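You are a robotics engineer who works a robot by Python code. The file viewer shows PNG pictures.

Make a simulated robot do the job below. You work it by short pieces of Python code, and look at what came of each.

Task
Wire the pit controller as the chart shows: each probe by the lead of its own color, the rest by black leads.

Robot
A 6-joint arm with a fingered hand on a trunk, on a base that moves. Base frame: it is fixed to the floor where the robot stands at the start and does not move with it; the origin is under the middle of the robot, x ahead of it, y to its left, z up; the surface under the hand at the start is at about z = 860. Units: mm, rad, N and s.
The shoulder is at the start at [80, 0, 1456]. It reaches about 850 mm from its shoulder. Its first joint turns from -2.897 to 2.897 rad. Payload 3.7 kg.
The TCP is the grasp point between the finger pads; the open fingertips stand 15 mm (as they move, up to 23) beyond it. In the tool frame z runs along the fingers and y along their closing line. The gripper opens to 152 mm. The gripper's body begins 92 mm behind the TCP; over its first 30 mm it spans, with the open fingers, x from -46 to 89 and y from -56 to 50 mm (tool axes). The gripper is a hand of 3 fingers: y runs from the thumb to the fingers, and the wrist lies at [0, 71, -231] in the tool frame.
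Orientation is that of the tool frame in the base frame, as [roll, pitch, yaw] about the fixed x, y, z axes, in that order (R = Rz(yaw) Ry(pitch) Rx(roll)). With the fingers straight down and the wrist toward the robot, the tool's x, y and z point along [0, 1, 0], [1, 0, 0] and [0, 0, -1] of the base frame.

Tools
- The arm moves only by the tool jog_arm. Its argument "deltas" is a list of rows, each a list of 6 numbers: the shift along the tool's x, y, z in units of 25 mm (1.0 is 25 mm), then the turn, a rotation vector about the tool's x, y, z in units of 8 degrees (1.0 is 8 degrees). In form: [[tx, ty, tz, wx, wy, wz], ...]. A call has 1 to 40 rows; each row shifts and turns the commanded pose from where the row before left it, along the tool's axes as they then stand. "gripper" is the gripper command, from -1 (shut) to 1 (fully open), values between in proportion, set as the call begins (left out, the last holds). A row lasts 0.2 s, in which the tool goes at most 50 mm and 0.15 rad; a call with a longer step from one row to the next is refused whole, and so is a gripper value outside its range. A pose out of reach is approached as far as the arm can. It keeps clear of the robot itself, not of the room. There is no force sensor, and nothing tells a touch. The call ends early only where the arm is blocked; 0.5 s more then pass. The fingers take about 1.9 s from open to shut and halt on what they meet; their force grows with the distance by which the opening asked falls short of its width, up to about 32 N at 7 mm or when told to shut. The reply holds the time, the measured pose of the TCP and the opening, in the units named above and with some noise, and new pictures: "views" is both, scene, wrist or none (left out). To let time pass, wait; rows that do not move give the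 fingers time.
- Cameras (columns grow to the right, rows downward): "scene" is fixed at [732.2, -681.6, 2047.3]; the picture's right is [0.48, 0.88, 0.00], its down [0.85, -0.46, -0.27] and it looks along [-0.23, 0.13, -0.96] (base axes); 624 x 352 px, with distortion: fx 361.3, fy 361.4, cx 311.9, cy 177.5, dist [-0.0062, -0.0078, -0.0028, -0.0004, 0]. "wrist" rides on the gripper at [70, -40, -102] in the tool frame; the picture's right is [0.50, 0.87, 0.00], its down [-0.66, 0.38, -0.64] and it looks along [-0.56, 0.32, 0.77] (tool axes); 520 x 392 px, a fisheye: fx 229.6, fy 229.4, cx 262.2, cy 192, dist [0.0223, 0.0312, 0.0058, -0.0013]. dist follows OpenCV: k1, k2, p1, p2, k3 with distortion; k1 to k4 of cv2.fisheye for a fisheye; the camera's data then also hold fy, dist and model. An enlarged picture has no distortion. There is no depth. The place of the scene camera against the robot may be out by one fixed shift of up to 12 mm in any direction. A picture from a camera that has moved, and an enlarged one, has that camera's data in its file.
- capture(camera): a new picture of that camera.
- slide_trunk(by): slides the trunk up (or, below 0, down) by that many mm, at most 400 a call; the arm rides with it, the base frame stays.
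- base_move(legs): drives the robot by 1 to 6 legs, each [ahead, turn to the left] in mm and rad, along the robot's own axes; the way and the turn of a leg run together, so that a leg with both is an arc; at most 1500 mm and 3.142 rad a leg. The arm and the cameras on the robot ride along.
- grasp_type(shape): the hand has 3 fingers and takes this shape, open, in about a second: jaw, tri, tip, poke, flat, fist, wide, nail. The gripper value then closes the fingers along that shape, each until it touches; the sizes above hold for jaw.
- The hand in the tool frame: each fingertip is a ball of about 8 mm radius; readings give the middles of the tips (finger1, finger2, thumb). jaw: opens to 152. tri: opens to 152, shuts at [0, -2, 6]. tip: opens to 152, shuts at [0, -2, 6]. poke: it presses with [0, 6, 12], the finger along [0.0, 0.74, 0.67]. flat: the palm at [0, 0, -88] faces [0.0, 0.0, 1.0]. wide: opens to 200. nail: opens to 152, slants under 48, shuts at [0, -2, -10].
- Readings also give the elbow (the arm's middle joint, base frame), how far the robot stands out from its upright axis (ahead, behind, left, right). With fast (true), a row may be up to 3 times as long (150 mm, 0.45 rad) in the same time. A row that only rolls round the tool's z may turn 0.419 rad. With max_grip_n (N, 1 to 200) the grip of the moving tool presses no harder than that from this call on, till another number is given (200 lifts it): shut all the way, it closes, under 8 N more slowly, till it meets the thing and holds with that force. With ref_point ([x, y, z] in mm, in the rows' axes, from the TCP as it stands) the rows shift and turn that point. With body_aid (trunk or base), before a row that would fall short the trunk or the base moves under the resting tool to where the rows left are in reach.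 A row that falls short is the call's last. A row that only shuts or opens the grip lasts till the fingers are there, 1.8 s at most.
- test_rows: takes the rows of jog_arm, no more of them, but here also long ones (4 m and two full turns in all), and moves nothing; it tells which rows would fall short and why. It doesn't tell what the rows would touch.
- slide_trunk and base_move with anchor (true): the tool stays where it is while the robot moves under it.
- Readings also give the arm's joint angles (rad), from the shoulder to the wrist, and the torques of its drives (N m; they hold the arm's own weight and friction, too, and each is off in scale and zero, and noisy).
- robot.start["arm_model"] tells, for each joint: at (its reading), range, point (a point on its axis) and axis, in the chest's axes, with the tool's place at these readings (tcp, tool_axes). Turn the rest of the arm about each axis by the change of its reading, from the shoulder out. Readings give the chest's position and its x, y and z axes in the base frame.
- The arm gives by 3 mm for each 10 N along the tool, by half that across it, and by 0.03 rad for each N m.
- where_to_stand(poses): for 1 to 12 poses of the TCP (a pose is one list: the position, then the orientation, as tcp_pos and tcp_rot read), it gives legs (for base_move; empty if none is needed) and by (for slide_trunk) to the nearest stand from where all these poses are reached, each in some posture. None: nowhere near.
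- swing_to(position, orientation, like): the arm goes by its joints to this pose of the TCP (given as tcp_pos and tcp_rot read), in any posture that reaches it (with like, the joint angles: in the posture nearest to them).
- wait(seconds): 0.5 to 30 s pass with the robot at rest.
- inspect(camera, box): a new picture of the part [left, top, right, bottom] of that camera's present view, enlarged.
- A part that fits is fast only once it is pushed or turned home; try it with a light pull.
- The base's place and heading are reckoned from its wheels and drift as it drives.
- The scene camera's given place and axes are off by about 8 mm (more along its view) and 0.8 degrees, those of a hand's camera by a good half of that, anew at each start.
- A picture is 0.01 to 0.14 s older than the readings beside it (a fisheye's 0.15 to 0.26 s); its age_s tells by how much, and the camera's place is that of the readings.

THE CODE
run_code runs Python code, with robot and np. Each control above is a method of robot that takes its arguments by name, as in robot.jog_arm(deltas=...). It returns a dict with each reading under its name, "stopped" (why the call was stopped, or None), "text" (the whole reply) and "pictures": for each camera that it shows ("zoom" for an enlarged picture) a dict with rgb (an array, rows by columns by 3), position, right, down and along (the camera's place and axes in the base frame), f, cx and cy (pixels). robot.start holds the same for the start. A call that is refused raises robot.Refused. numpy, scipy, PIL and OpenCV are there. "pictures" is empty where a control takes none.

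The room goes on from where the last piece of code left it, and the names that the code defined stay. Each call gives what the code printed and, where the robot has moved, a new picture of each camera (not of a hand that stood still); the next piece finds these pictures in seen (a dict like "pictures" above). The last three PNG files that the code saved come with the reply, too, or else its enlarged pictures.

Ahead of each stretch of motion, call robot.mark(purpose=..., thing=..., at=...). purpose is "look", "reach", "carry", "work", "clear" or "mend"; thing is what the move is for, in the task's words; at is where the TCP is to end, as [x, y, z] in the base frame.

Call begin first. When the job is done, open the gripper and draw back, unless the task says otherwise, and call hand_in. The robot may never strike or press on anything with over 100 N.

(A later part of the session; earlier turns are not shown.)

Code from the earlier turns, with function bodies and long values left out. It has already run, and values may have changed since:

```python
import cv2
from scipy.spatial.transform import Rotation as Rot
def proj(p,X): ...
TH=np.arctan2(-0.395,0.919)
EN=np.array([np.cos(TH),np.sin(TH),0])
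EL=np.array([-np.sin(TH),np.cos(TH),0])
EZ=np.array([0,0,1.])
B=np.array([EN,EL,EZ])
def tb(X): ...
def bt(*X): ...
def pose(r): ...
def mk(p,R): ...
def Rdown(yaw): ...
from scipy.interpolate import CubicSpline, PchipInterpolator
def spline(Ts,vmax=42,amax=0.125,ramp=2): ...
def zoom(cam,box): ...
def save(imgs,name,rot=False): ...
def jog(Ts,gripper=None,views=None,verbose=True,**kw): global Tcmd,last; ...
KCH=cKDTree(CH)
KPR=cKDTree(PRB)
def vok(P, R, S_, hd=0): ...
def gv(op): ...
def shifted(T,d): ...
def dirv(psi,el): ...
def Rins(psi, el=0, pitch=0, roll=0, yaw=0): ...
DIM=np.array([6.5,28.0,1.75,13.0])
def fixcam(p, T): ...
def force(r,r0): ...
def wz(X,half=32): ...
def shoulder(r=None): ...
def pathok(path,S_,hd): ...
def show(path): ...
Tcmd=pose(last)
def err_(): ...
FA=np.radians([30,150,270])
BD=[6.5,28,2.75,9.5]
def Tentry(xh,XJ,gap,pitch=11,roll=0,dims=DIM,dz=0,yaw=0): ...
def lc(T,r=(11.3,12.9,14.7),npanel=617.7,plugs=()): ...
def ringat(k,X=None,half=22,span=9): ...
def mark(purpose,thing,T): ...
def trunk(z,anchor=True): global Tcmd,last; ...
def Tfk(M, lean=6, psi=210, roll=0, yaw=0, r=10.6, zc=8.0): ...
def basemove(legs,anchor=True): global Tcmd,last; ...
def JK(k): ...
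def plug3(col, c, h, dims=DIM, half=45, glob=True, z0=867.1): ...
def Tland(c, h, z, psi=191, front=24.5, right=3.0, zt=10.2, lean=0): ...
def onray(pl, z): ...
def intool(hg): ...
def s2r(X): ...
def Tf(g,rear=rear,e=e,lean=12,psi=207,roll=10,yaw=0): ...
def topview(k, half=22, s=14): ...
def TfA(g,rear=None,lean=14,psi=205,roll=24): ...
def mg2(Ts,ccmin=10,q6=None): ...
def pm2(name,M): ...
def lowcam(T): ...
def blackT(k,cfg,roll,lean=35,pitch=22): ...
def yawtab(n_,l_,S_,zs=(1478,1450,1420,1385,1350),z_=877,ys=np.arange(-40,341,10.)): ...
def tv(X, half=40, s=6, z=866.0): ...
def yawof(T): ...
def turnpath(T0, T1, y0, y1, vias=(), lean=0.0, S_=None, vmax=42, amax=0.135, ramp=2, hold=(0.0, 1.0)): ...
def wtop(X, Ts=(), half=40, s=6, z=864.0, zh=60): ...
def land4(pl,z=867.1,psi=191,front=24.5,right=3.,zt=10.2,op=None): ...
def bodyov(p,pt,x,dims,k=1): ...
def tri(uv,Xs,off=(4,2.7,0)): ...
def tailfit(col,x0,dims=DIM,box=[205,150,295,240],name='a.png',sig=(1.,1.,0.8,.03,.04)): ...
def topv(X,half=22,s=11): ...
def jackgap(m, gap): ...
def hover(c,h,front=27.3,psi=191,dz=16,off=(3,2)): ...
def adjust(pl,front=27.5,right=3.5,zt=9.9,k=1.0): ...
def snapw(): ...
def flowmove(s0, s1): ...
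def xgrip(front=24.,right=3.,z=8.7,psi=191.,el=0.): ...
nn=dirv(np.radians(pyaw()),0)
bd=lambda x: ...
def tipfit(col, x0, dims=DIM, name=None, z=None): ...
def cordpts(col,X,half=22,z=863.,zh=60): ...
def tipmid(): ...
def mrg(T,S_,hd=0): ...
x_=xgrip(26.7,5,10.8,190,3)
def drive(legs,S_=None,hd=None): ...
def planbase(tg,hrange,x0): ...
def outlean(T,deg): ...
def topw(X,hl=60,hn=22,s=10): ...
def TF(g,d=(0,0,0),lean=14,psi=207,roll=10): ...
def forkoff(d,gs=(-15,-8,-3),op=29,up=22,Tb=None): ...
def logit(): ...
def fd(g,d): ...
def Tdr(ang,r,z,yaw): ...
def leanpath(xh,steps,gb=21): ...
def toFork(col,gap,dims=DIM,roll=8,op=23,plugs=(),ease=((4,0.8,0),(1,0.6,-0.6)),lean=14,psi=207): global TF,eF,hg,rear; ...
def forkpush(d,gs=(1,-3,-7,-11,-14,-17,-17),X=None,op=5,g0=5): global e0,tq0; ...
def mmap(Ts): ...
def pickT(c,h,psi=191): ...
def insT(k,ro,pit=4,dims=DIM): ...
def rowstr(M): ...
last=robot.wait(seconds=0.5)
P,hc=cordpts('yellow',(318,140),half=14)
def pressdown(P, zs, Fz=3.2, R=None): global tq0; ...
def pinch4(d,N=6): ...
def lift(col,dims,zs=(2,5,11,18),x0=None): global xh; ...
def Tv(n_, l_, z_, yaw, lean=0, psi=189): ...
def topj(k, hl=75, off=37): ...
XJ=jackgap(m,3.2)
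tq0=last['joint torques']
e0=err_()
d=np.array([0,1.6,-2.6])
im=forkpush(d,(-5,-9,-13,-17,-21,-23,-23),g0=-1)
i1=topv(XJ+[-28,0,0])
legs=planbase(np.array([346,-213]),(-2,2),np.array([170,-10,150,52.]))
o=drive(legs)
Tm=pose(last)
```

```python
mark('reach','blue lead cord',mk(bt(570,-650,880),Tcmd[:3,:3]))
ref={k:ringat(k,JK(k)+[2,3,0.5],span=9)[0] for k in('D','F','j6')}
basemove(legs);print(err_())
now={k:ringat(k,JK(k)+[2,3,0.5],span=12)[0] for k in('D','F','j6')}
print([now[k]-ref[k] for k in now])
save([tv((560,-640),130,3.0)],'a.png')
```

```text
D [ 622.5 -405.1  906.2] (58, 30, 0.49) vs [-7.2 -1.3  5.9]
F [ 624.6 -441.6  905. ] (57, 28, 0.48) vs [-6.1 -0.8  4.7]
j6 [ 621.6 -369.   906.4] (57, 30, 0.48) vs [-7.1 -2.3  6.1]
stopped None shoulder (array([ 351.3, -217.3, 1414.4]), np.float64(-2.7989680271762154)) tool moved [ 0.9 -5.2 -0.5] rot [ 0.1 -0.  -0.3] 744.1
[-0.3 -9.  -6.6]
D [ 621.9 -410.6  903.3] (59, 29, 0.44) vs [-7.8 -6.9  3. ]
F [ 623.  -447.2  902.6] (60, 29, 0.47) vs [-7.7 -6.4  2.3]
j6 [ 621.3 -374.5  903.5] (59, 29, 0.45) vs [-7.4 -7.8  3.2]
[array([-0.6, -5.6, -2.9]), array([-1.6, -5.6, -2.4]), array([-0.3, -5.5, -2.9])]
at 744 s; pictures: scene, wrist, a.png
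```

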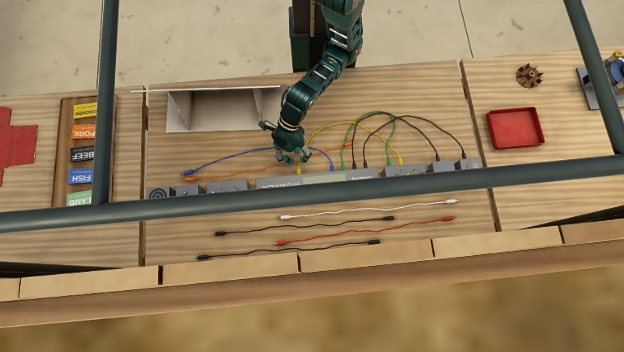

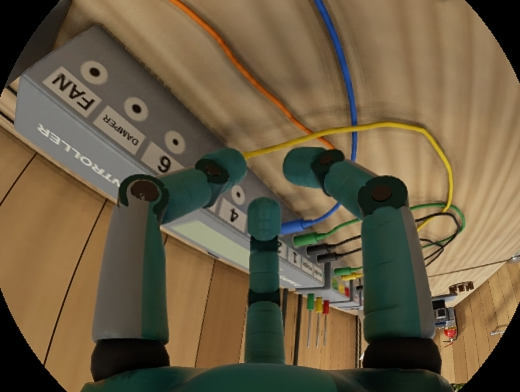

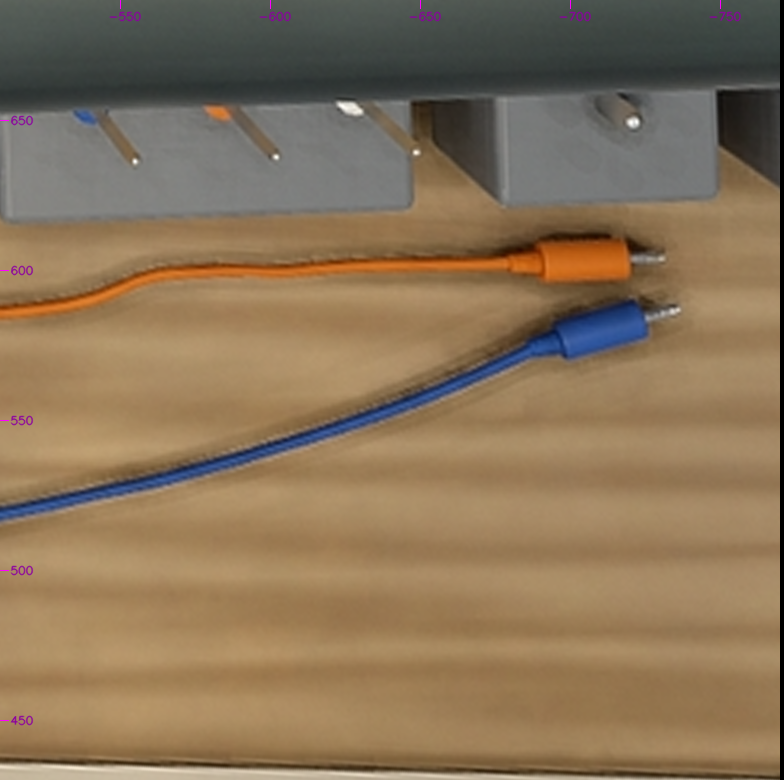

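```python
Tcmd=pose(last).copy();JOFF=np.array([1.5,-3,0.5])
S_,hd=shoulder()
def best(Ts,S2=None):
    S2=S_ if S2 is None else S2;o=[]
    for zz in np.arange(1478,1290,-12.):
        m_,cc,cp,cw,q,j=pathok(Ts,np.array([S2[0],S2[1],zz]),hd);o.append((m_.min() if (cc.min()>8 and cp.min()>0 and cw.min()>3) else -1,zz,cc.min(),cp.min()))
    return o
def prange(name,Ts,S2=None):
    o=best(Ts,S2);print('%-22s'%name,''.join('c' if v[0]==-1 else '.' if v[0]<0.03 else str(min(9,int(v[0]*10))) for v in o),'chart',[int(v[2]) for v in o[::5]],'probe',int(o[0][3]))
print('trunk 1478 down by 12')
for c,h in(((565,-695),-70),((560,-685),-60),((555,-680),-50),((550,-660),-60),((545,-640),-55),((560,-640),-65),((560,-600),-60),((540,-600),-40)):
    prange('pick %s %d'%(c,h),pickT(c,h))
for P_ in((560,-655),(535,-630),(520,-590),(590,-620),(560,-600)):
    for y_ in(110,130,150): prange('drag %s %d'%(P_,y_),[mk(bt(*P_,z_),Rdown(TH+np.radians(y_))) for z_ in(877,895)])
for ro in(10,0): 
    for k in('blue','orange','white'): prange('%s %d'%(k,ro),insT(k,ro,4))
for ro in(5,0,-10,-20): prange('fork blue %d'%ro,[Tfk(JK('blue')+[-g_,0,0],12,207,ro,1.5) for g_ in(50,30)])
```

```text
trunk 1478 down by 12
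pick (565, -695) -70   ....0234cccccccc chart [101, 25, 0, -21] probe 43
pick (560, -685) -60   .023cccccccccccc chart [64, -3, -15, -20] probe 42
pick (555, -680) -50   23cccccccccccccc chart [28, -21, -22, -18] probe 49
pick (550, -660) -60   3ccccccccccccccc chart [21, -21, -18, -13] probe 45
pick (545, -640) -55   cccccccccccccccc chart [-5, -28, -11, -4] probe 52
pick (560, -640) -65   3ccccccccccccccc chart [20, -17, -10, -5] probe 37
pick (560, -600) -60   ccccccccccc1100. chart [-5, -11, 6, 10] probe 40
pick (540, -600) -40   ccccccccccc32221 chart [-5, -3, 5, 16] probe 68
drag (560, -655) 110   ...133cccccccccc chart [101, 13, -4, -18] probe 38
drag (560, -655) 130   123ccccccccccccc chart [41, -9, -15, -13] probe 39
drag (560, -655) 150   4ccccccccccccccc chart [9, -26, -16, -10] probe 49
drag (535, -630) 110   33cccccccccccccc chart [25, -19, -18, -14] probe 45
drag (535, -630) 130   cccccccccccccccc chart [-2, -29, -14, -7] probe 55
drag (535, -630) 150   cccccccccccccccc chart [-17, -28, -8, -1] probe 67
drag (520, -590) 110   cccccccccccccccc chart [-12, -24, -6, 0] probe 55
drag (520, -590) 130   ccccccccccccc00. chart [-13, -14, 0, 8] probe 65
drag (520, -590) 150   cccccccccccc2221 chart [-9, -2, 3, 15] probe 79
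drag (590, -620) 110   .02322111ccccccc chart [78, 17, 3, -3] probe 8
drag (590, -620) 130   344ccccccccccccc chart [36, -2, -1, 1] probe 11
drag (590, -620) 150   5ccccccccccccccc chart [8, -14, 0, 5] probe 15
drag (560, -600) 110   33cccccccccccccc chart [20, -12, -5, -1] probe 33
drag (560, -600) 130   cccccccccccccccc chart [-1, -16, 0, 6] probe 39
drag (560, -600) 150   ccccccccccc32221 chart [-9, -11, 6, 11] probe 46
blue 10                cccccccccc333221 chart [-17, -5, 11, 25] probe 29
orange 10              cccccccccccccc22 chart [-22, -13, 0, 11] probe 29
white 10               cccccccccccccccc chart [-20, -28, -17, -5] probe 28
blue 0                 ccccccc333333332 chart [-5, 4, 18, 34] probe 30
orange 0               ccccccccc3222222 chart [-17, -3, 12, 27] probe 28
white 0                ccccccccccccc222 chart [-23, -12, 3, 14] probe 27
fork blue 5            ccccccccccccc... chart [-21, -11, 0, 20] probe 36
fork blue 0            cccccccccccc.... chart [-21, -10, 4, 21] probe 36
fork blue -10          cccccccc........ chart [-5, 2, 12, 24] probe 37
fork blue -20          211111000000.... chart [13, 18, 25, 33] probe 40
at 744 s; pictures: none, as the robot has not moved
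```

```python
D_=KCH.data;print(D_.min(0),D_.max(0),len(D_),KPR.data.min(0),KPR.data.max(0))
z=zoom('scene',[120,60,330,178]);im=cv2.resize(z['rgb'],None,fx=2,fy=2,interpolation=cv2.INTER_CUBIC)
for u,v in proj(z,bt(s2r(D_[::3])))*2: cv2.circle(im,(int(u),int(v)),1,(255,0,255),-1)
save([im],'a.png')
for k in('j6','D','F','blue','orange','white','Dbox','Fbox'):
    print(k)
    for psi,le,ro in((207,12,5),(207,6,-10),(207,12,-20),(200,8,-10),(90,14,0),(90,20,-10),(90,25,0),(90,14,10)):
        prange('  fork %d %d %d'%(psi,le,ro),[Tfk(JK(k)+JOFF+[-g_,0,0],le,psi,ro,1.5) for g_ in(48,30)])
```

```text
[ 252. -805.  860.] [ 420. -360. 1135.] 670 [ 661. -601.  940.] [ 661.   42. 1030.]
j6
  fork 207 12 5        33333332211100.. chart [34, 34, 34, 34] probe 118
  fork 207 6 -10       65544332221100.. chart [82, 83, 86, 87] probe 134
  fork 207 12 -20      665544332221100. chart [96, 96, 96, 95] probe 149
  fork 200 8 -10       655443322211100. chart [84, 85, 88, 87] probe 139
  fork 90 14 0         ................ chart [52, 56, 60, 65] probe 129
  fork 90 20 -10       0............... chart [64, 66, 73, 76] probe 144
  fork 90 25 0         0............... chart [39, 40, 47, 59] probe 137
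  fork 90 14 10        ................ chart [36, 41, 48, 53] probe 108
D
  fork 207 12 5        2222222222211100 chart [15, 16, 20, 25] probe 88
  fork 207 6 -10       6554443322211100 chart [61, 63, 66, 68] probe 104
  fork 207 12 -20      665544333221110. chart [77, 78, 78, 78] probe 116
  fork 200 8 -10       6554443322211100 chart [63, 65, 68, 70] probe 106
  fork 90 14 0         ................ chart [38, 43, 49, 54] probe 97
  fork 90 20 -10       00.............. chart [47, 50, 60, 68] probe 111
  fork 90 25 0         0............... chart [21, 24, 36, 53] probe 105
  fork 90 14 10        ................ chart [24, 30, 35, 41] probe 79
F
  fork 207 12 5        ccccccccc1111111 chart [-2, 2, 10, 21] probe 62
  fork 207 6 -10       4433333222221110 chart [39, 43, 48, 54] probe 73
  fork 207 12 -20      7665544332221110 chart [53, 55, 55, 55] probe 85
  fork 200 8 -10       6555444332221110 chart [41, 45, 50, 56] probe 75
  fork 90 14 0         ................ chart [27, 32, 37, 42] probe 69
  fork 90 20 -10       100............. chart [34, 38, 49, 58] probe 81
  fork 90 25 0         00.............. chart [10, 15, 28, 42] probe 77
  fork 90 14 10        ................ chart [12, 12, 22, 27] probe 54
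blue
  fork 207 12 5        cccccccccccc.... chart [-18, -12, 1, 22] probe 35
  fork 207 6 -10       cc00000000...... chart [5, 13, 24, 39] probe 28
  fork 207 12 -20      2111111000000... chart [13, 19, 25, 34] probe 37
  fork 200 8 -10       c222222211111111 chart [7, 14, 25, 39] probe 31
  fork 90 14 0         cccccccccc...... chart [-2, -3, 11, 14] probe 30
  fork 90 20 -10       21100........... chart [8, 15, 23, 30] probe 37
  fork 90 25 0         cccccccccccc.... chart [-10, -3, 3, 13] probe 41
  fork 90 14 10        cccccccccccccccc chart [-9, -22, -6, -1] probe 30
orange
  fork 207 12 5        ccccccccccccccc. chart [-28, -16, -1, 9] probe 34
  fork 207 6 -10       ccccccc......... chart [-3, 4, 17, 36] probe 26
  fork 207 12 -20      ccccc........... chart [0, 8, 17, 29] probe 36
  fork 200 8 -10       cccccc1111000000 chart [-4, 6, 18, 36] probe 30
  fork 90 14 0         cccccccccccccccc chart [-9, -21, -5, 0] probe 28
  fork 90 20 -10       ccccccccccc..... chart [0, -1, 7, 15] probe 36
  fork 90 25 0         cccccccccccccccc chart [-18, -25, -9, -3] probe 40
  fork 90 14 10        1ccccccccccccccc chart [14, -21, -19, -16] probe 29
white
  fork 207 12 5        cccccccccccccccc chart [-28, -21, -18, -6] probe 33
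  fork 207 6 -10       ccccccccc....... chart [-17, -2, 11, 22] probe 24
  fork 207 12 -20      ccccccccc....... chart [-10, 0, 11, 27] probe 34
  fork 200 8 -10       ccccccccc0000... chart [-17, -2, 13, 23] probe 28
  fork 90 14 0         2ccccccccccccccc chart [11, -21, -18, -15] probe 27
  fork 90 20 -10       cccccccccccccccc chart [-16, -23, -5, 0] probe 34
  fork 90 25 0         cccccccccccccccc chart [-15, -42, -28, -20] probe 38
  fork 90 14 10        1211cccccccccccc chart [57, -3, -14, -28] probe 28
Dbox
  fork 207 12 5        cccccccccccccccc chart [3, -62, -44, -41] probe 78
  fork 207 6 -10       cccccccccccccccc chart [-25, -41, -22, -10] probe 48
  fork 207 12 -20      cccccccccccccccc chart [-33, -17, -8, 4] probe 46
  fork 200 8 -10       cccccccccccccccc chart [-25, -39, -21, -7] probe 51
  fork 90 14 0         .....0121ccccccc chart [116, 41, 2, -18] probe 66
  fork 90 20 -10       23cccccccccccccc chart [34, -20, -26, -33] probe 63
  fork 90 25 0         ..023ccccccccccc chart [89, -1, -23, -41] probe 74
  fork 90 14 10        .............0.. chart [117, 92, 69, 10] probe 75
Fbox
  fork 207 12 5        ........cccccccc chart [47, 43, -28, -44] probe 156
  fork 207 6 -10       ..0ccccccccccccc chart [59, -22, -40, -43] probe 114
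  fork 207 12 -20      1ccccccccccccccc chart [14, -60, -47, -34] probe 104
  fork 200 8 -10       ...ccccccccccccc chart [57, -26, -43, -46] probe 111
  fork 90 14 0         ................ chart [103, 98, 72, 51] probe 134
  fork 90 20 -10       ............1ccc chart [94, 85, 32, -3] probe 128
  fork 90 25 0         ................ chart [82, 82, 57, 34] probe 150
  fork 90 14 10        ................ chart [103, 100, 72, 48] probe 148
at 744 s; pictures: a.png
```

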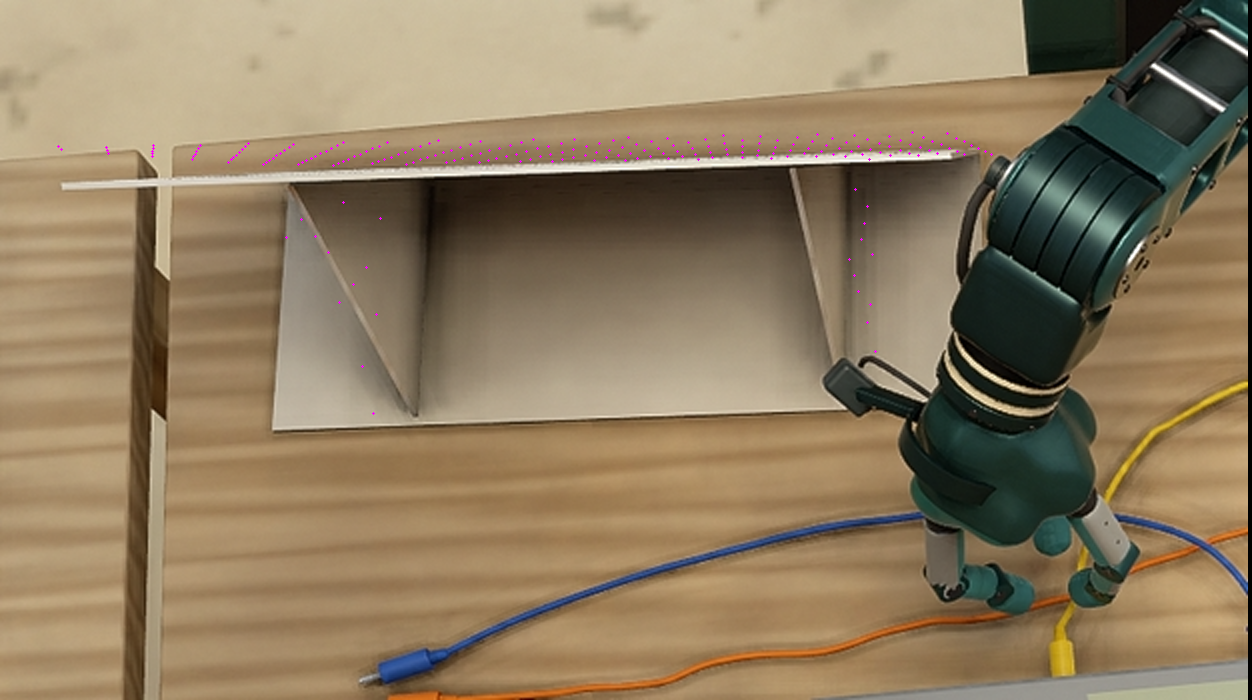

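```python
GN=np.arange(200,361,30.);GL=np.arange(-100,-421,-20.);GZ=np.arange(1478,1250,-16.)
GS=np.array([[n_,l_,z_] for n_ in GN for l_ in GL for z_ in GZ])
NB={'blue':(),'orange':(40,),'white':(40,),'Dbox':(),'Fbox':(),'D':(37,),'F':(37,),'red':(-37,),'j6':(37,)}
def entries(k):
    dm=BD if k[0] in'DF' else DIM;X=JK(k)+JOFF;pl_=[X[1]+v for v in NB[k]];out=[]
    for ro in(25,15,8,0,-8,-15,-22):
        for pit in(3.5,7,10,13):
            T1=Tentry(x_,X,-2.5,pit,ro,dm,yaw=1)
            if min(np.delete(lc(T1,r=(10.7,11.5,15.5),npanel=X[0],plugs=pl_),1))<0.3: continue
            for el in(10,13,16,19,22):
                T2=Tentry(xgrip(26,5,10+el*0.33,190,el),X,-6,2,ro,dm,yaw=1)
                if min(np.delete(lc(T2,r=(10.7,11.5,15.5),npanel=X[0],plugs=pl_),1))>0.3: out.append(((ro,pit,el),[Tentry(x_,X,8,pit,ro,dm,yaw=1),T1,T2]));break
            break
    return out
def forks(k):
    X=JK(k)+JOFF;pl_=[X[1]+v for v in NB[k]];out=[]
    for psi in(201,207,90):
        for le in(0,6,13,22):
            for ro in(15,5,-8,-18,-28):
                T1=Tfk(X+[-32,0,0],le,psi,ro,1.5,r=9)
                if min(np.delete(lc(T1,r=(11,11,11),npanel=X[0],plugs=pl_),1))>2.5: out.append(((psi,le,ro),[T1,Tfk(X+[-50,0,0],le,psi,ro,1.5)]))
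    return out
def mmap2(Ts):
    o=np.full(len(GS),9.)
    for T in Ts:
        m,cc,cp,cw,q=vok(tb(T[:3,3]),B@T[:3,:3],GS,0);o=np.minimum(o,np.minimum(m,np.minimum((cc-2)/60,cp/30)))
    return o.reshape(len(GN),len(GL),len(GZ))
EM={};FM={};print(GN,GL)
for k in('blue','orange','white','Dbox','Fbox'):
    E_=entries(k);F_=forks(k);EM[k]=(E_,np.array([mmap2(v[1]) for v in E_]));FM[k]=(F_,np.array([mmap2(v[1]) for v in F_]))
    print(k,[v[0] for v in E_])
    e_=EM[k][1].max(0);f_=FM[k][1].max(0);fa=FM[k][1][[i for i,v in enumerate(F_) if v[0][0]>180]].max(0)
    print(' entry ',rowstr(e_.max(2)));print(' +forkA',rowstr(np.minimum(e_,fa).max(2)));print(' +any  ',rowstr(np.minimum(e_,f_).max(2)))
```

```text
[200. 230. 260. 290. 320. 350.] [-100. -120. -140. -160. -180. -200. -220. -240. -260. -280. -300. -320. -340. -360. -380. -400. -420.]
blue [(25, 3.5, 10), (15, 3.5, 10), (8, 3.5, 10), (0, 3.5, 10), (-8, 7, 10), (-15, 10, 13), (-22, 13, 16)]
 entry  55555431......... | 555554421........ | 6555554320....... | 6655554331....... | 66665544320...... | 45666554321......
 +forkA 44444331......... | 544443321........ | 5554444320....... | 5555444331....... | 45555544320...... | 33455554321......
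 +any   44444331......... | 544443321........ | 5554444320....... | 5555444331....... | 65555544320...... | 45555554321......
orange [(25, 3.5, 10), (15, 3.5, 10), (8, 3.5, 10), (0, 3.5, 10), (-8, 7, 10), (-15, 10, 13)]
 entry  222111111........ | 33332111......... | 3333321.......... | 333333320........ | 3333333320....... | 23333333320......
 +forkA 111111000........ | 11111110......... | 1111111.......... | 001111110........ | 0000111110....... | 10000011110......
 +any   111111111........ | 11112111......... | 1112121.......... | 222221110........ | 2221111110....... | 23221111110......
white [(25, 3.5, 10), (15, 3.5, 10), (8, 3.5, 10), (0, 3.5, 10), (-8, 7, 10), (-15, 10, 13)]
 entry  ...00111111...... | 1111221111....... | 332222112........ | 22232221......... | 222223220........ | 2222222321.......
 +forkA ...0.010101...... | 0000111110....... | 01011111......... | 1000000.......... | 110..0000........ | 1110...000.......
 +any   ...0.011111...... | 0000111111....... | 010112111........ | 10012121......... | 111211100........ | 122111.000.......
Dbox [(25, 3.5, 10), (15, 3.5, 10), (8, 7, 13), (0, 10, 13), (-8, 13, 16)]
 entry  .........0111111. | .....0111222121.. | ....1012222230... | ...011222222..... | ..011112222...... | .0001111111......
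 +forkA .........0111110. | .......0111211... | .....0011110..... | ....01.0000...... | ...0.100......... | .0000010.........
 +any   .........0111111. | .......01212121.. | .....011111220... | ....01101122..... | ..001111222...... | .0001111111......
Fbox [(25, 3.5, 10), (15, 3.5, 10), (8, 7, 13), (0, 10, 13), (-8, 13, 16)]
 entry  ............01122 | .........00112222 | ........001212211 | .......0112112111 | .......112122222. | ......0001111110.
 +forkA .............1111 | ...........011111 | ..........0011110 | ........00..0000. | .......11.00..... | ........01110....
 +any   .............1122 | ..........0111111 | ..........0111211 | ........000112111 | .......110122222. | ......0001111110.
at 744 s; pictures: none, as the robot has not moved
```

```python
def mg(Ts,zz,S2=None):
    S2=S_ if S2 is None else S2;m_,cc,cp,cw,q,j=pathok(Ts,np.array([S2[0],S2[1],zz]),hd);return min(m_.min(),(cc.min()-2)/60,cp.min()/30,cw.min()/30)
ch=lambda v:'.' if v<0.03 else str(min(9,int(v*10)))
ZS=np.arange(1400,1280,-20.);print(ZS)
for h in(-70,-55,-40):
    for n_ in(555,535,515): print('pick h',h,'n',n_,' | '.join('%d '%l_+''.join(ch(mg(pickT((n_,l_),h),zz)) for zz in ZS) for l_ in(-640,-610,-580,-550,-520,-490)))
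for y_ in(140,160,180):
    for n_ in(545,520,495,470): print('drag y',y_,'n',n_,' | '.join('%d '%l_+''.join(ch(mg([mk(bt(n_,l_,z_),Rdown(TH+np.radians(y_))) for z_ in(877,895)],zz)) for zz in ZS) for l_ in(-620,-590,-550,-510,-470,-430)))
print(''.join(ch(mg([Tcmd],zz)) for zz in ZS))
```

```text
[1400. 1380. 1360. 1340. 1320. 1300.]
pick h -70 n 555 -640 ...... | -610 ...... | -580 .00... | -550 00.... | -520 ...... | -490 ......
pick h -70 n 535 -640 ...... | -610 ...... | -580 ..0... | -550 00.... | -520 0..... | -490 ......
pick h -70 n 515 -640 ...... | -610 ...... | -580 ..0... | -550 10.... | -520 0..... | -490 ......
pick h -55 n 555 -640 ...... | -610 ...010 | -580 .01100 | -550 2110.. | -520 110... | -490 10....
pick h -55 n 535 -640 ...... | -610 ...010 | -580 .01100 | -550 21100. | -520 1100.. | -490 100...
pick h -55 n 515 -640 ...... | -610 ....01 | -580 001100 | -550 22110. | -520 2110.. | -490 110...
pick h -40 n 555 -640 ...... | -610 ...111 | -580 011221 | -550 332211 | -520 322110 | -490 22110.
pick h -40 n 535 -640 ...... | -610 ...011 | -580 111221 | -550 232211 | -520 322110 | -490 32110.
pick h -40 n 515 -640 ...... | -610 ....11 | -580 011221 | -550 123211 | -520 232110 | -490 32210.
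drag y 140 n 545 -620 ...... | -590 ..0110 | -550 12110. | -510 2110.. | -470 100... | -430 0.....
drag y 140 n 520 -620 ...... | -590 ...011 | -550 221100 | -510 2110.. | -470 110... | -430 00....
drag y 140 n 495 -620 ...... | -590 ....11 | -550 112110 | -510 22100. | -470 ...... | -430 ......
drag y 140 n 470 -620 ...... | -590 ....01 | -550 .01110 | -510 01110. | -470 ...... | -430 ......
drag y 160 n 545 -620 ....00 | -590 ..0122 | -550 233221 | -510 432211 | -470 322110 | -430 22100.
drag y 160 n 520 -620 .....0 | -590 ..0112 | -550 123321 | -510 333211 | -470 332110 | -430 22110.
drag y 160 n 495 -620 ...... | -590 ..0012 | -550 .01221 | -510 122221 | -470 332210 | -430 ......
drag y 160 n 470 -620 ...... | -590 ....01 | -550 ...012 | -510 ..0121 | -470 011211 | -430 ......
drag y 180 n 545 -620 ....00 | -590 .00122 | -550 123332 | -510 344332 | -470 544321 | -430 433221
drag y 180 n 520 -620 ...... | -590 ..0112 | -550 .01222 | -510 122332 | -470 333322 | -430 432211
drag y 180 n 495 -620 ...... | -590 ...011 | -550 ...012 | -510 ..0122 | -470 111221 | -430 222110
drag y 180 n 470 -620 ...... | -590 .....0 | -550 .....0 | -510 .....0 | -470 ....00 | -430 00000.
10....
at 744 s; pictures: none, as the robot has not moved
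```

```python
ZS=np.array([1478,1460,1440,1420,1400,1380,1360,1340.]);print(ZS)
for h in(-80,-70,-60):
    for n_ in(565,550,535): print('pick h',h,'n',n_,' | '.join('%d '%l_+''.join(ch(mg(pickT((n_,l_),h),zz)) for zz in ZS[:6]) for l_ in(-720,-700,-680,-660,-640)))
LS=np.arange(-700,-399,30.);print('l',LS)
for z_ in(880,950,1020):
    for y_,le,ro in((110,0,0),(140,0,0),(170,0,0),(190,0,0),(190,0,-15),(160,0,-15)):
        print('z',z_,'yaw',y_,'roll',ro,' | '.join(''.join(ch(mg([mk(bt(565,l_,z_),Rins(190,0,le,ro,y_-190))],zz)) for zz in ZS) for l_ in LS))
for k in('blue','orange'):
    for v in EM[k][0]: print(k,v[0],''.join(ch(mg(v[1],zz)) for zz in np.arange(1478,1290,-20.)))
```

```text
[1478. 1460. 1440. 1420. 1400. 1380. 1360. 1340.]
pick h -80 n 565 -720 ...... | -700 ....02 | -680 ...121 | -660 ..210. | -640 021...
pick h -80 n 550 -720 .....1 | -700 ....21 | -680 ..12.. | -660 .12... | -640 22....
pick h -80 n 535 -720 ....01 | -700 ...10. | -680 ..2... | -660 02.... | -640 3.....
pick h -70 n 565 -720 .....2 | -700 ...121 | -680 ..210. | -660 .21... | -640 22....
pick h -70 n 550 -720 ....10 | -700 ...2.. | -680 .02... | -660 12.... | -640 2.....
pick h -70 n 535 -720 ...00. | -700 ..1... | -680 .2.... | -660 20.... | -640 0.....
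pick h -60 n 565 -720 ...020 | -700 ..11.. | -680 .11... | -660 22.... | -640 2.....
pick h -60 n 550 -720 ...1.. | -700 ..2... | -680 02.... | -660 3..... | -640 0.....
pick h -60 n 535 -720 ..00.. | -700 .10... | -680 20.... | -660 1..... | -640 ......
l [-700. -670. -640. -610. -580. -550. -520. -490. -460. -430. -400.]
z 880 yaw 110 roll 0 .....122 | ...1310. | .131.... | 33...... | 2....... | 0....... | 0.00.... | 100..... | 00...... | 0....... | ........
z 880 yaw 140 roll 0 ..12.... | 130..... | 3....... | .......0 | .....012 | 00011221 | 33332210 | 43322100 | 3322100. | 322100.. | 22100...
z 880 yaw 170 roll 0 21...... | 0....... | ........ | .......1 | ..001112 | 01223344 | 23345443 | 44555433 | 66554432 | 65544322 | 55443221
z 880 yaw 190 roll 0 2....... | ........ | ........ | .......0 | ....1112 | ..112322 | 11223333 | 33444433 | 45555443 | 77655433 | 76654432
z 880 yaw 190 roll -15 ........ | .......0 | ...01122 | .0122333 | 12234433 | 34455444 | 55666554 | 77766544 | 87765543 | 87665433 | 87655433
z 880 yaw 160 roll -15 0....... | .......1 | ....0112 | 11223344 | 23445565 | 45666554 | 67665544 | 76655443 | 65544333 | 54443322 | 44332211
z 950 yaw 110 roll 0 ..232110 | 3321100. | 22100... | 11...... | 0....... | ........ | ........ | ........ | ........ | ........ | ........
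z 950 yaw 140 roll 0 4520.... | 41...... | 0....... | ........ | ......00 | 0..000.. | 22110... | 2110.... | 110..... | 10...... | 0.......
z 950 yaw 170 roll 0 2....... | ........ | ........ | ........ | 0.....01 | 10012221 | 32233221 | 44432210 | 44332110 | 4332110. | 332210..
z 950 yaw 190 roll 0 ........ | ........ | ........ | ........ | .......1 | 0..01221 | 11011222 | 33333322 | 55443321 | 54433221 | 54332210
z 950 yaw 190 roll -15 ........ | ........ | ....0001 | ...01221 | 00112222 | 32333332 | 44444332 | 65543322 | 55443221 | 55433211 | 54432211
z 950 yaw 160 roll -15 ........ | ........ | .....011 | 11122223 | 32334443 | 44454433 | 65544332 | 54433322 | 44332211 | 33222110 | 2221100.
z 1020 yaw 110 roll 0 22110... | 110..... | 0....... | ........ | ........ | ........ | ........ | ........ | ........ | ........ | ........
z 1020 yaw 140 roll 0 44321111 | 321..0.. | 1....... | ........ | ........ | ........ | 00...... | 0....... | ........ | ........ | ........
z 1020 yaw 170 roll 0 20...... | ........ | ........ | ........ | ........ | 10...00. | 332110.. | 32110... | 2210.... | 2100.... | 110.....
z 1020 yaw 190 roll 0 0....... | ........ | ........ | ........ | ........ | 10....00 | 3211110. | 333210.. | 332210.. | 32210... | 22110...
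z 1020 yaw 190 roll -15 ........ | ........ | 0....... | 1.....00 | 32111111 | 43222211 | 44332211 | 43322110 | 33221100 | 322110.. | 321100..
z 1020 yaw 160 roll -15 ........ | ........ | ........ | 10..0111 | 33222221 | 44332211 | 43322110 | 33221100 | 322110.. | 21100... | 100.....
blue (25, 3.5, 10) ..........
blue (15, 3.5, 10) .....00111
blue (8, 3.5, 10) ....012222
blue (0, 3.5, 10) 0011223322
blue (-8, 7, 10) 1122333332
blue (-15, 10, 13) 2334444332
blue (-22, 13, 16) 4445544332
orange (25, 3.5, 10) ..........
orange (15, 3.5, 10) ..........
orange (8, 3.5, 10) .......011
orange (0, 3.5, 10) ....112222
orange (-8, 7, 10) ..01123322
orange (-15, 10, 13) .011233332
at 744 s; pictures: none, as the robot has not moved
```

```python
def Tp6(p): return mk(bt(p[:3]),Rins(190,0,p[4],p[5],p[3]-190))
def p6(T):
    # (n,l,z,yaw,lean,roll) of a pose, yaw near 170
    from scipy.optimize import least_squares
    y0=(yawof(T)[0]-(-10))%360-10
    r=least_squares(lambda x:Rot.from_matrix(Rins(190,0,x[1],x[2],x[0]-190).T@T[:3,:3]).as_rotvec(),[y0,0,0]).x;return np.r_[tb(T[:3,3]),r]
BOXES=[(-470,-72,620,705),(-640,-488,629,712),(-735,-652,633,715),(-835,-745,635,720),(-45,95,612,697),(115,200,608,692),(205,290,606,690)]
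FK_=np.array([[r_*np.cos(a),r_*np.sin(a),z_,q] for a in FA for r_,z_,q in((20,6,8),(31,-14,10),(43,-29,11),(54,-43,11),(49,-65,11),(44,-88,11))]+[[72,-42,-112,26],[-36,-10,8,7]])
def boxclear(P,R):
    X=P[:,None]+np.einsum('nij,kj->nki',R,FK_[:,:3]);o=np.full(X.shape[:2],999.)
    for l0,l1,n0,n1 in BOXES:
        d=np.stack([np.maximum(n0-X[...,0],X[...,0]-n1),np.maximum(l0-X[...,1],X[...,1]-l1),X[...,2]-936.5],-1)
        o=np.minimum(o,np.linalg.norm(np.maximum(d,0),axis=-1)+np.minimum(d.max(-1),0))
    return (o-FK_[:,3]).min(1)
def p6R(Q):
    Rz_=Rot.from_rotvec(np.radians(Q[:,3]-190)[:,None]*EZ);Rx_=Rot.from_rotvec(np.radians(Q[:,5])[:,None]*EN);Ry_=Rot.from_rotvec(-np.radians(Q[:,4])[:,None]*EL)
    return (Rx_*Rz_*Ry_).as_matrix()@Rdown(TH+np.radians(190))
def pscore(Q,S2):
    R=B@p6R(Q);m,cc,cp,cw,q=vok(Q[:,:3],R,S2,hd);bc=boxclear(Q[:,:3],R)
    m=np.maximum(m,-0.5);jump=np.r_[0,np.abs(np.diff(q,axis=0)).max(1)]
    return np.minimum.reduce([m,(cc-2)/60,cp/30,cw/40,(bc+6)/50+0.05])-np.maximum(jump-0.5,0)
def pcurve(K,n=48):
    W=np.array([1,1,1,3.,3,3]);u=np.r_[0,np.cumsum(np.maximum(np.linalg.norm(np.diff(K*W,axis=0),axis=1),1.))];return PchipInterpolator(u/u[-1],K)(np.linspace(0,1,n)),u[-1]
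def autopath(T0,T1,vias,zz=None,zmin=900,goal=0.22,its=1500,sig=(8,12,10,8,4,4),y0=None,y1=None,fixed=(),seed=0,**kw):
    S2=shoulder()[0].copy();S2[2]=S2[2] if zz is None else zz;rng=np.random.default_rng(seed)
    a,b=p6(T0),p6(T1)
    if y0 is not None: a[3]=y0+(a[3]-y0+180)%360-180
    if y1 is not None: b[3]=y1+(b[3]-y1+180)%360-180
    V=np.array(vias,float);V0=V.copy();ends=pscore(np.array([a]),S2)[0],pscore(np.array([b]),S2)[0];tt=np.linspace(0,1,48)
    gl=np.minimum(goal,np.minimum(ends[0]+tt*0.6,ends[1]+(1-tt)*0.6))
    def cost(V):
        Q,L=pcurve(np.r_[[a],V,[b]]);s=pscore(Q,S2);d=np.maximum(gl-s,0)
        return L+3000*d.max()+6000*d.mean()+20*np.maximum(zmin-V[:,2],0).sum()+0.15*np.abs((V-V0)[:,:3]).sum()+1.0*np.abs(V[:,4:]).sum()/len(V)
    c=cost(V);free=[i for i in range(len(V)) if i not in fixed]
    for i in range(its):
        V2=V.copy();V2[rng.choice(free)]+=rng.normal(size=6)*np.array(sig)*rng.choice([0.25,0.6,1.3])*(rng.random(6)<0.6);c2=cost(V2)
        if c2<c: V,c=V2,c2
    Q,L=pcurve(np.r_[[a],V,[b]],60);s=pscore(Q,S2);print('vias',V.round(0).tolist(),'ends',np.round(ends,2),'min %.2f'%s.min(),''.join(ch(v) for v in s))
    Ts=[Tp6(q) for q in Q];Ts[0]=T0;Ts[-1]=T1;return spline(Ts,**kw)
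for P_ in((561,-654),(547,-628),(532,-603)):
    o=sorted([(pscore(np.array([[*P_,z_,y_,le,ro] for z_ in(877,892)]),np.r_[S_[:2],1478]).min(),y_,le,ro) for y_ in range(80,171,10) for le in(-10,0,10) for ro in(-10,0,10)],reverse=True)
    print(P_,[(round(float(v[0]),2),*v[1:]) for v in o[:6]])
Th=Tp6([561,-654,893,118,0,0])
path=autopath(shifted(Tcmd,(0,0,0)),Th,[(565,-450,935,185,5,-5),(568,-540,915,155,0,-12),(570,-600,900,120,0,-5)],zz=1478,vmax=36,amax=0.12,ramp=2)
```

```text
(561, -654) [(0.33, 140, 0, 0), (0.32, 120, 0, -10), (0.32, 100, 10, -10), (0.3, 130, 10, 10), (0.28, 170, 0, 10), (0.27, 110, 10, 0)]
(547, -628) [(0.34, 150, -10, 0), (0.32, 140, 0, 10), (0.32, 130, -10, -10), (0.32, 90, 0, -10), (0.3, 170, -10, 10), (0.3, 110, 10, 10)]
(532, -603) [(0.31, 150, -10, 10), (0.31, 120, 0, 10), (0.27, 130, -10, 0), (0.25, 120, -10, 0), (0.24, 90, 10, 10), (0.24, 90, -10, -10)]
vias [[565.0, -450.0, 935.0, 163.0, 5.0, -4.0], [587.0, -522.0, 926.0, 131.0, 2.0, -15.0], [595.0, -599.0, 918.0, 106.0, 4.0, -11.0]] ends [0.4 0.1] min 0.12 444443333334444444444455444334433322222222222222222222333321
at 744 s; pictures: none, as the robot has not moved
```

```python
Th=Tp6([560,-654,892,133,0,0])
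mark('reach','blue lead cord',shifted(Th,(0,0,-15)))
trunk(1478);S_,hd=shoulder()
path=autopath(Tcmd,Th,[(565,-450,930,168,5,-4),(580,-525,922,135,2,-14),(585,-600,910,115,2,-7)],vmax=36,amax=0.12,ramp=2)
assert show(path)
jog(path,gripper=gv(14))
P,hc=cordpts('blue',(560,-654),half=20)
save([wtop((565,-665),[(mk(bt(np.r_[P,876]),Tcmd[:3,:3]),8.2)],60,4.5,z=863,zh=110),tv((565,-665),60,4.5)],'a.png')
```

```text
trunk [ 350.6 -216.9 1431.3] stopped None tool moved [ 1.3 -1.1 -1. ]
vias [[566.0, -450.0, 930.0, 171.0, 4.0, -0.0], [592.0, -543.0, 922.0, 142.0, 0.0, -6.0], [600.0, -602.0, 910.0, 130.0, 0.0, -6.0]] ends [ 0.2 -0.2] min -0.16 22222222333333333444444444433333332221111000................
rows 16 margin 0.24 at 0 chart -8 probes 11 wall 200 jump 0.19 q end [0.93, 0.54, 0.0, 1.03, -0.69, -1.47, -1.69]
Traceback (most recent call last):
  File "code488", line 5, in <module>
    assert show(path)
           ~~~~^^^^^^
AssertionError
at 745 s; pictures: scene, wrist
```

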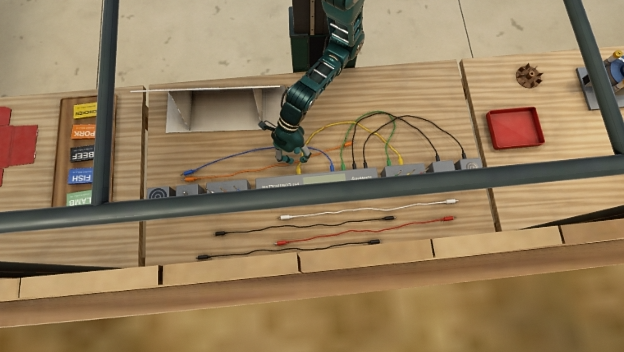

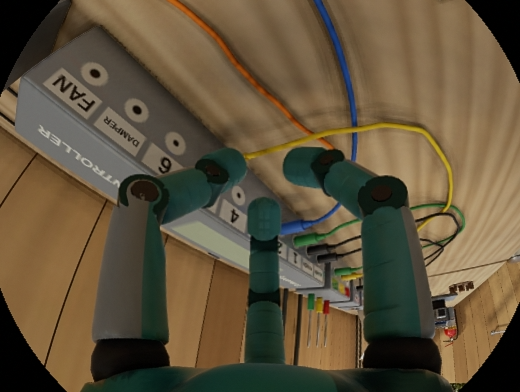

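```python
print(last['text']);print(last['joint angles'],err_())
```

```text
clock: 745.0
tcp_pos: [385.1, -534.4, 938.5]
tcp_rot: [3.105, 0.288, -3.086]
opening: 24.3
shape: tip
fingertips: [[17.5, 10.1, 6.1], [-18.1, 9.8, 5.5], [-0.5, -20.9, 5.7]]
joint angles: [0.592, -0.398, 0.0, 2.327, -0.082, -1.222, -2.576]
joint torques: [-0.43, 2.39, 2.06, 5.72, 0.09, 0.67, 0.02]
elbow: [188.7, -251.3, 1102.3]
out of reach, approached as far as the arm can: row 1
trunk travel left (down, up): [-792.0, 48.0]
robot x, y, heading: [165.2, -302.4, -0.452]
stands out: [332.0, 268.0, 304.0, 304.0]
chest position: [164.6, -302.7, 1431.2]
chest axes: [[0.8981, -0.4398, 0.0001], [0.4398, 0.8981, 0.0], [-0.0001, 0.0001, 1.0]]
[0.592, -0.398, 0.0, 2.327, -0.082, -1.222, -2.576] [ 1.3 -1.1 -1. ]
at 745 s; pictures: none, as the robot has not moved
```

```python
trunk(1478,anchor=False);S_,hd=shoulder();Tcmd=pose(last).copy()
path=autopath(Tcmd,Th,[(565,-450,955,168,5,-4),(580,-525,928,135,2,-14),(585,-600,910,115,2,-7)],vmax=36,amax=0.12,ramp=2)
assert show(path) and S_[2]>1474
jog(path,gripper=gv(14));print(shoulder())
P,hc=cordpts('blue',(560,-654),half=20)
save([wtop((565,-665),[(mk(bt(np.r_[P,876]),Tcmd[:3,:3]),8.2)],60,4.5,z=863,zh=110),tv((565,-665),60,4.5)],'a.png')
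```

```text
trunk [ 351.5 -218.  1477.6] stopped None tool moved [ 0.1  0.6 46.8]
vias [[569.0, -450.0, 954.0, 160.0, 8.0, -2.0], [591.0, -525.0, 927.0, 125.0, 8.0, -13.0], [590.0, -598.0, 909.0, 98.0, 5.0, -11.0]] ends [0.2 0.4] min 0.22 222222333334444455544444444333332222222222222222222333333333
rows 25 margin 0.23 at 16 chart 15 probes 13 wall 192 jump 0.17 q end [0.93, 0.59, 0.0, 0.76, -0.72, -1.3, -1.55]
stopped None | tcp(t) [ 559.8 -653.7  891.6] err(t) [-0.2  0.3 -0.4] roterr deg [-0.1  0.1 -0. ] open 13.2 t 751.6
(array([ 351.6, -218.3, 1477.5]), np.float64(-2.8245892026951176))
cord at [ 549.  -658.6] dir 113 3380
at 752 s; pictures: scene, wrist, a.png
```

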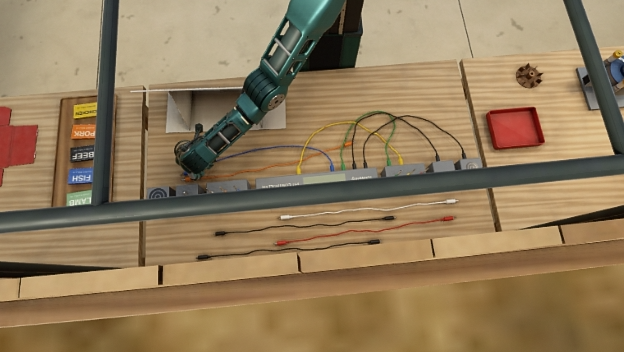

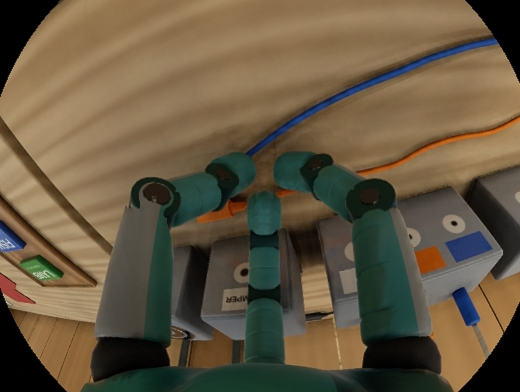

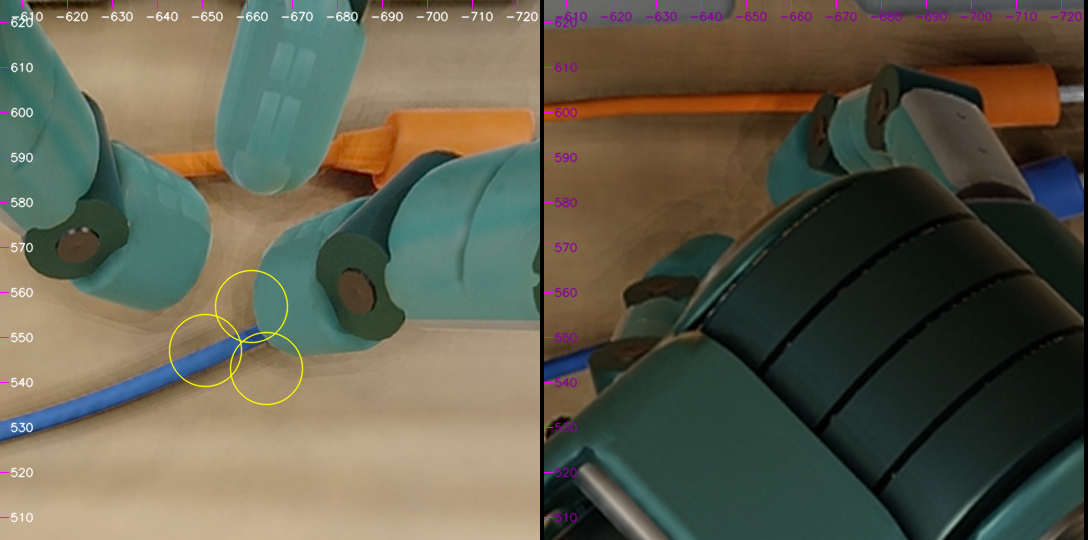

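```python
RG_={};ims=[]
for k in('blue','orange','Dbox'):
    X=JK(k)+[-12,-2,0];xj,im=ringat(k,X,span=12);RG_[k]=xj;ims.append(im)
    o=tb(fixcam(wz(X,22),pose(last))['position']);dd=xj-o;print('   on ray at z=900.3',o+dd*(900.3-o[2])/dd[2],'JK',JK(k))
save(ims,'a.png')
pl=plug3('orange',(590,-703),-89,z0=867.1,glob=True);save([pl['im']],'b.png')
```

```text
blue [ 622.9 -526.6  901.8] (60, 28, 0.31) vs [ 4.2 -2.6  2. ]
   on ray at z=900.3 [ 625.3 -524.8  900.3] JK [ 630.8 -522.   899.8]
orange [ 623.9 -565.8  901.2] (28, 13, 0.28) vs [ 4.  -1.7  1.4]
   on ray at z=900.3 [ 625.4 -565.1  900.3] JK [ 631.9 -562.1  899.8]
Dbox [ 624.8 -689.8  901. ] (36, 27, 0.34) vs [1.6 0.4 1.2]
   on ray at z=900.3 [ 626.  -690.2  900.3] JK [ 635.2 -688.2  899.8]
orange (588.5,-702.4,867.0) h -89.5 | in tool: front 63.0 right -28.2 z 24.6 psi 222.4 (23, 0.08)
at 752 s; pictures: a.png, b.png
```

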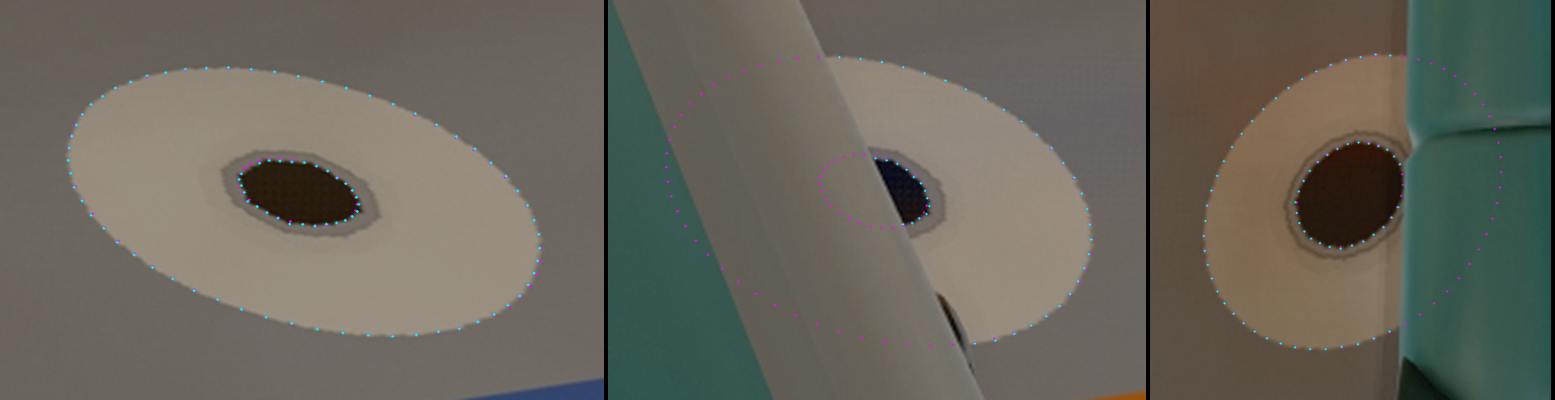

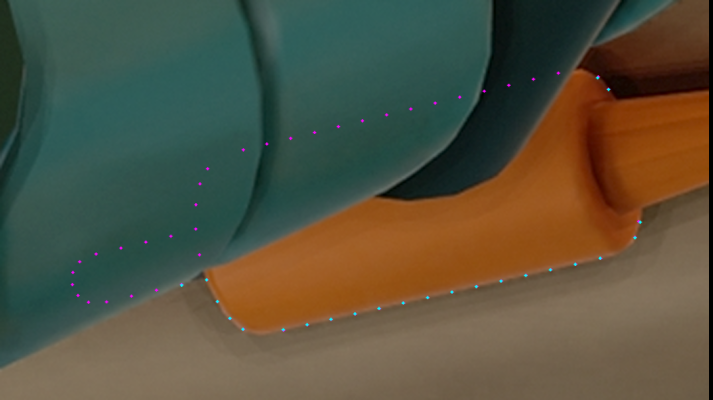

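```python
from scipy.spatial import cKDTree
KCH0=KCH.data.copy();KPR0=KPR.data.copy();BOXES0=[(-470,-72,620,705),(-640,-488,629,712),(-735,-652,633,715),(-835,-745,635,720),(-45,95,612,697),(115,200,608,692),(205,290,606,690)]
DR=dict(th=0.027,l0=-320.,dl=-2.5)
def j2r(X):
    X=np.array(X,float);Y=X.copy();Y[...,0]+=DR['th']*(X[...,1]-DR['l0']);Y[...,1]+=DR['dl']-DR['th']*(X[...,0]-625);return Y
def r2j(X):
    X=np.array(X,float);return 2*X-j2r(X)
def setmap():
    global KCH,KPR,BOXES,nn,PY
    KCH=cKDTree(j2r(KCH0));KPR=cKDTree(j2r(KPR0));PY=2.1-np.degrees(DR['th']);nn=dirv(np.radians(PY),0)
    BOXES=[(a+DR['dl'],b+DR['dl'],c+DR['th']*((a+b)/2-DR['l0']),d+DR['th']*((a+b)/2-DR['l0'])) for a,b,c,d in BOXES0]
setmap();RJ=lambda k:j2r(JK(k))+[0,0,0.5];print(PY,[RJ(k) for k in('j5','blue','orange','Dbox')])
Ta=Tp6([550,-659,877,133,0,0]);Tb=Tp6([526,-612,877,122,-3,4])
print(''.join(ch(v) for v in pscore(np.linspace(p6(Ta),p6(Tb),12),S_)))
for c,h in(((540,-663),-65),((545,-660),-70),((540,-650),-65)): print(c,h,round(mg(pickT(c,h),1478),2),round(mg(pickT(c,h),1460),2))
mark('work','blue lead cord',Tb)
pressdown(np.array([549.5,-659.]),(884,880,878,876.5,875))
T0=Tcmd.copy();Tb=mk(Tb[:3,3]+[0,0,T0[2,3]-877],Tb[:3,:3])
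path=spline([T0,Tb],vmax=13,ramp=1);assert show(path)
jog(path,gripper=-1);print(force(last,tq0))
save([wtop((545,-660),[],60,4.5,z=863,zh=110),tv((555,-660),60,4.5)],'a.png')
```

```text
0.5530139531467775 [array([ 625.4, -335.1,  900.3]), array([ 625.3, -524.7,  900.3]), array([ 625.3, -564.8,  900.3]), array([ 625.3, -690.9,  900.3])]
222333333332
(540, -663) -65 0.3 0.04
(545, -660) -70 0.21 0.2
(540, -650) -65 0.18 -0.13
z 880.0 [ 549.8 -658.6  881.1] [-0.3 -1.3 -2.2]
z 878.0 [ 548.4 -659.3  879.5] [ 0.4 -1.7 -1.6]
z 876.5 [ 548.5 -659.3  879.4] [ 0.7 -1.7 -3.6]
rows 6 margin 0.27 at 0 chart 20 probes 42 wall 252 jump 0.05 q end [0.96, 0.54, 0.0, 0.8, -0.66, -1.47, -1.5]
stopped None | tcp(t) [ 525.  -612.6  877.4] err(t) [-1.  -0.6  0.5] roterr deg [-0.  -0.2  0.1] open 0.0 t 755.5
[-1.2  1.4 -4.1]
at 756 s; pictures: scene, wrist, a.png
```

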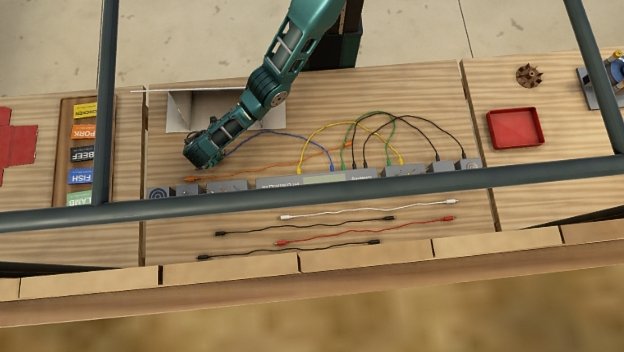

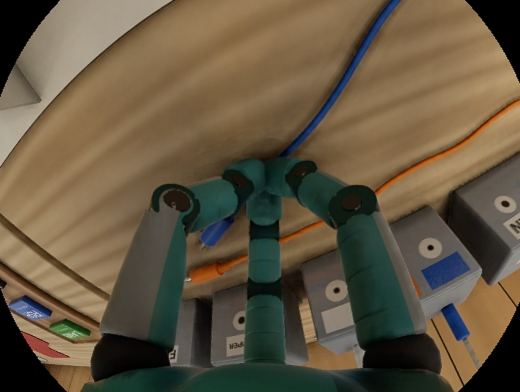

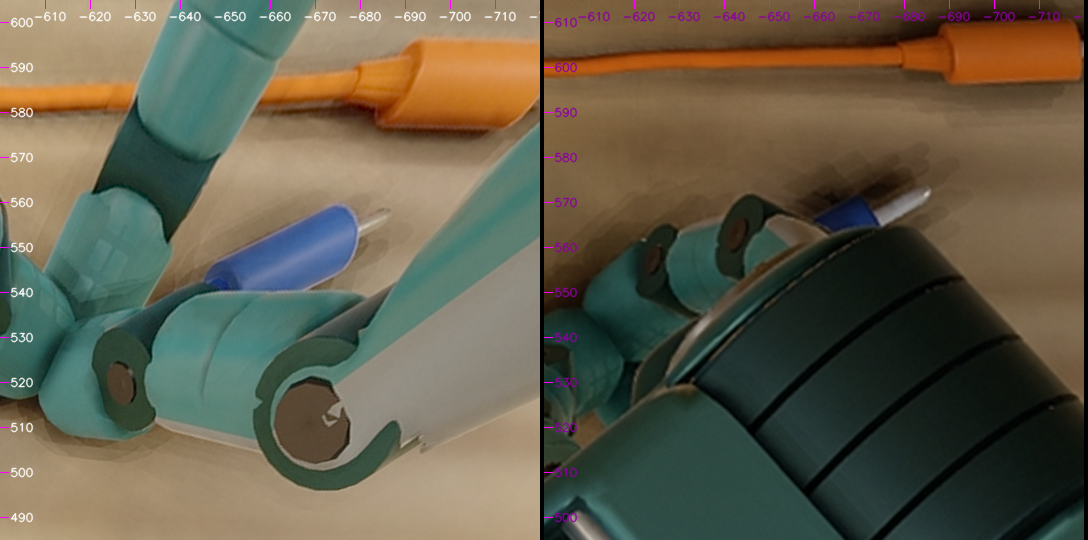

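```python
c=np.array([544.,-659.]);h=-63.
Th=shifted(Tland(c,h,867.1,191,26,3,10),(0,0,15))
mark('reach','blue lead, right plug',shifted(Th,(0,0,-17)))
T1=shifted(Tcmd,(0,0,7));path=[T1]+spline([T1,shifted(Tcmd,(4,-12,16)),Th],vmax=20,ramp=1);assert show(path)
jog(path,gripper=gv(29))
pl=plug3('blue',c,h,z0=867.1,glob=True)
Tl=Tland(onray(pl,867.1),pl['h'],867.1,191,26.5,3,9.5);print(mg(pickT(pl['c'],pl['h']),1478))
save([pl['im'],wtop(pl['c']-[5,-10],[(Tl,22.5),(Tl,13)],45,6,z=863,zh=80)],'a.png')
```

```text
rows 5 margin 0.44 at 2 chart 16 probes 55 wall 256 jump 0.07 q end [0.95, 0.54, 0.0, 0.86, -0.71, -1.38, -1.53]
stopped None | tcp(t) [ 541.6 -646.2  891.7] err(t) [ 0.3  0.8 -0.4] roterr deg [-0.   0.1 -0.2] open 29.4 t 757.0
blue (546.9,-661.4,867.3) h -63.6 | in tool: front 30.1 right 1.9 z 24.3 psi 191.5 (38, 0.09)
0.2899918376109196
at 757 s; pictures: scene, wrist, a.png
```

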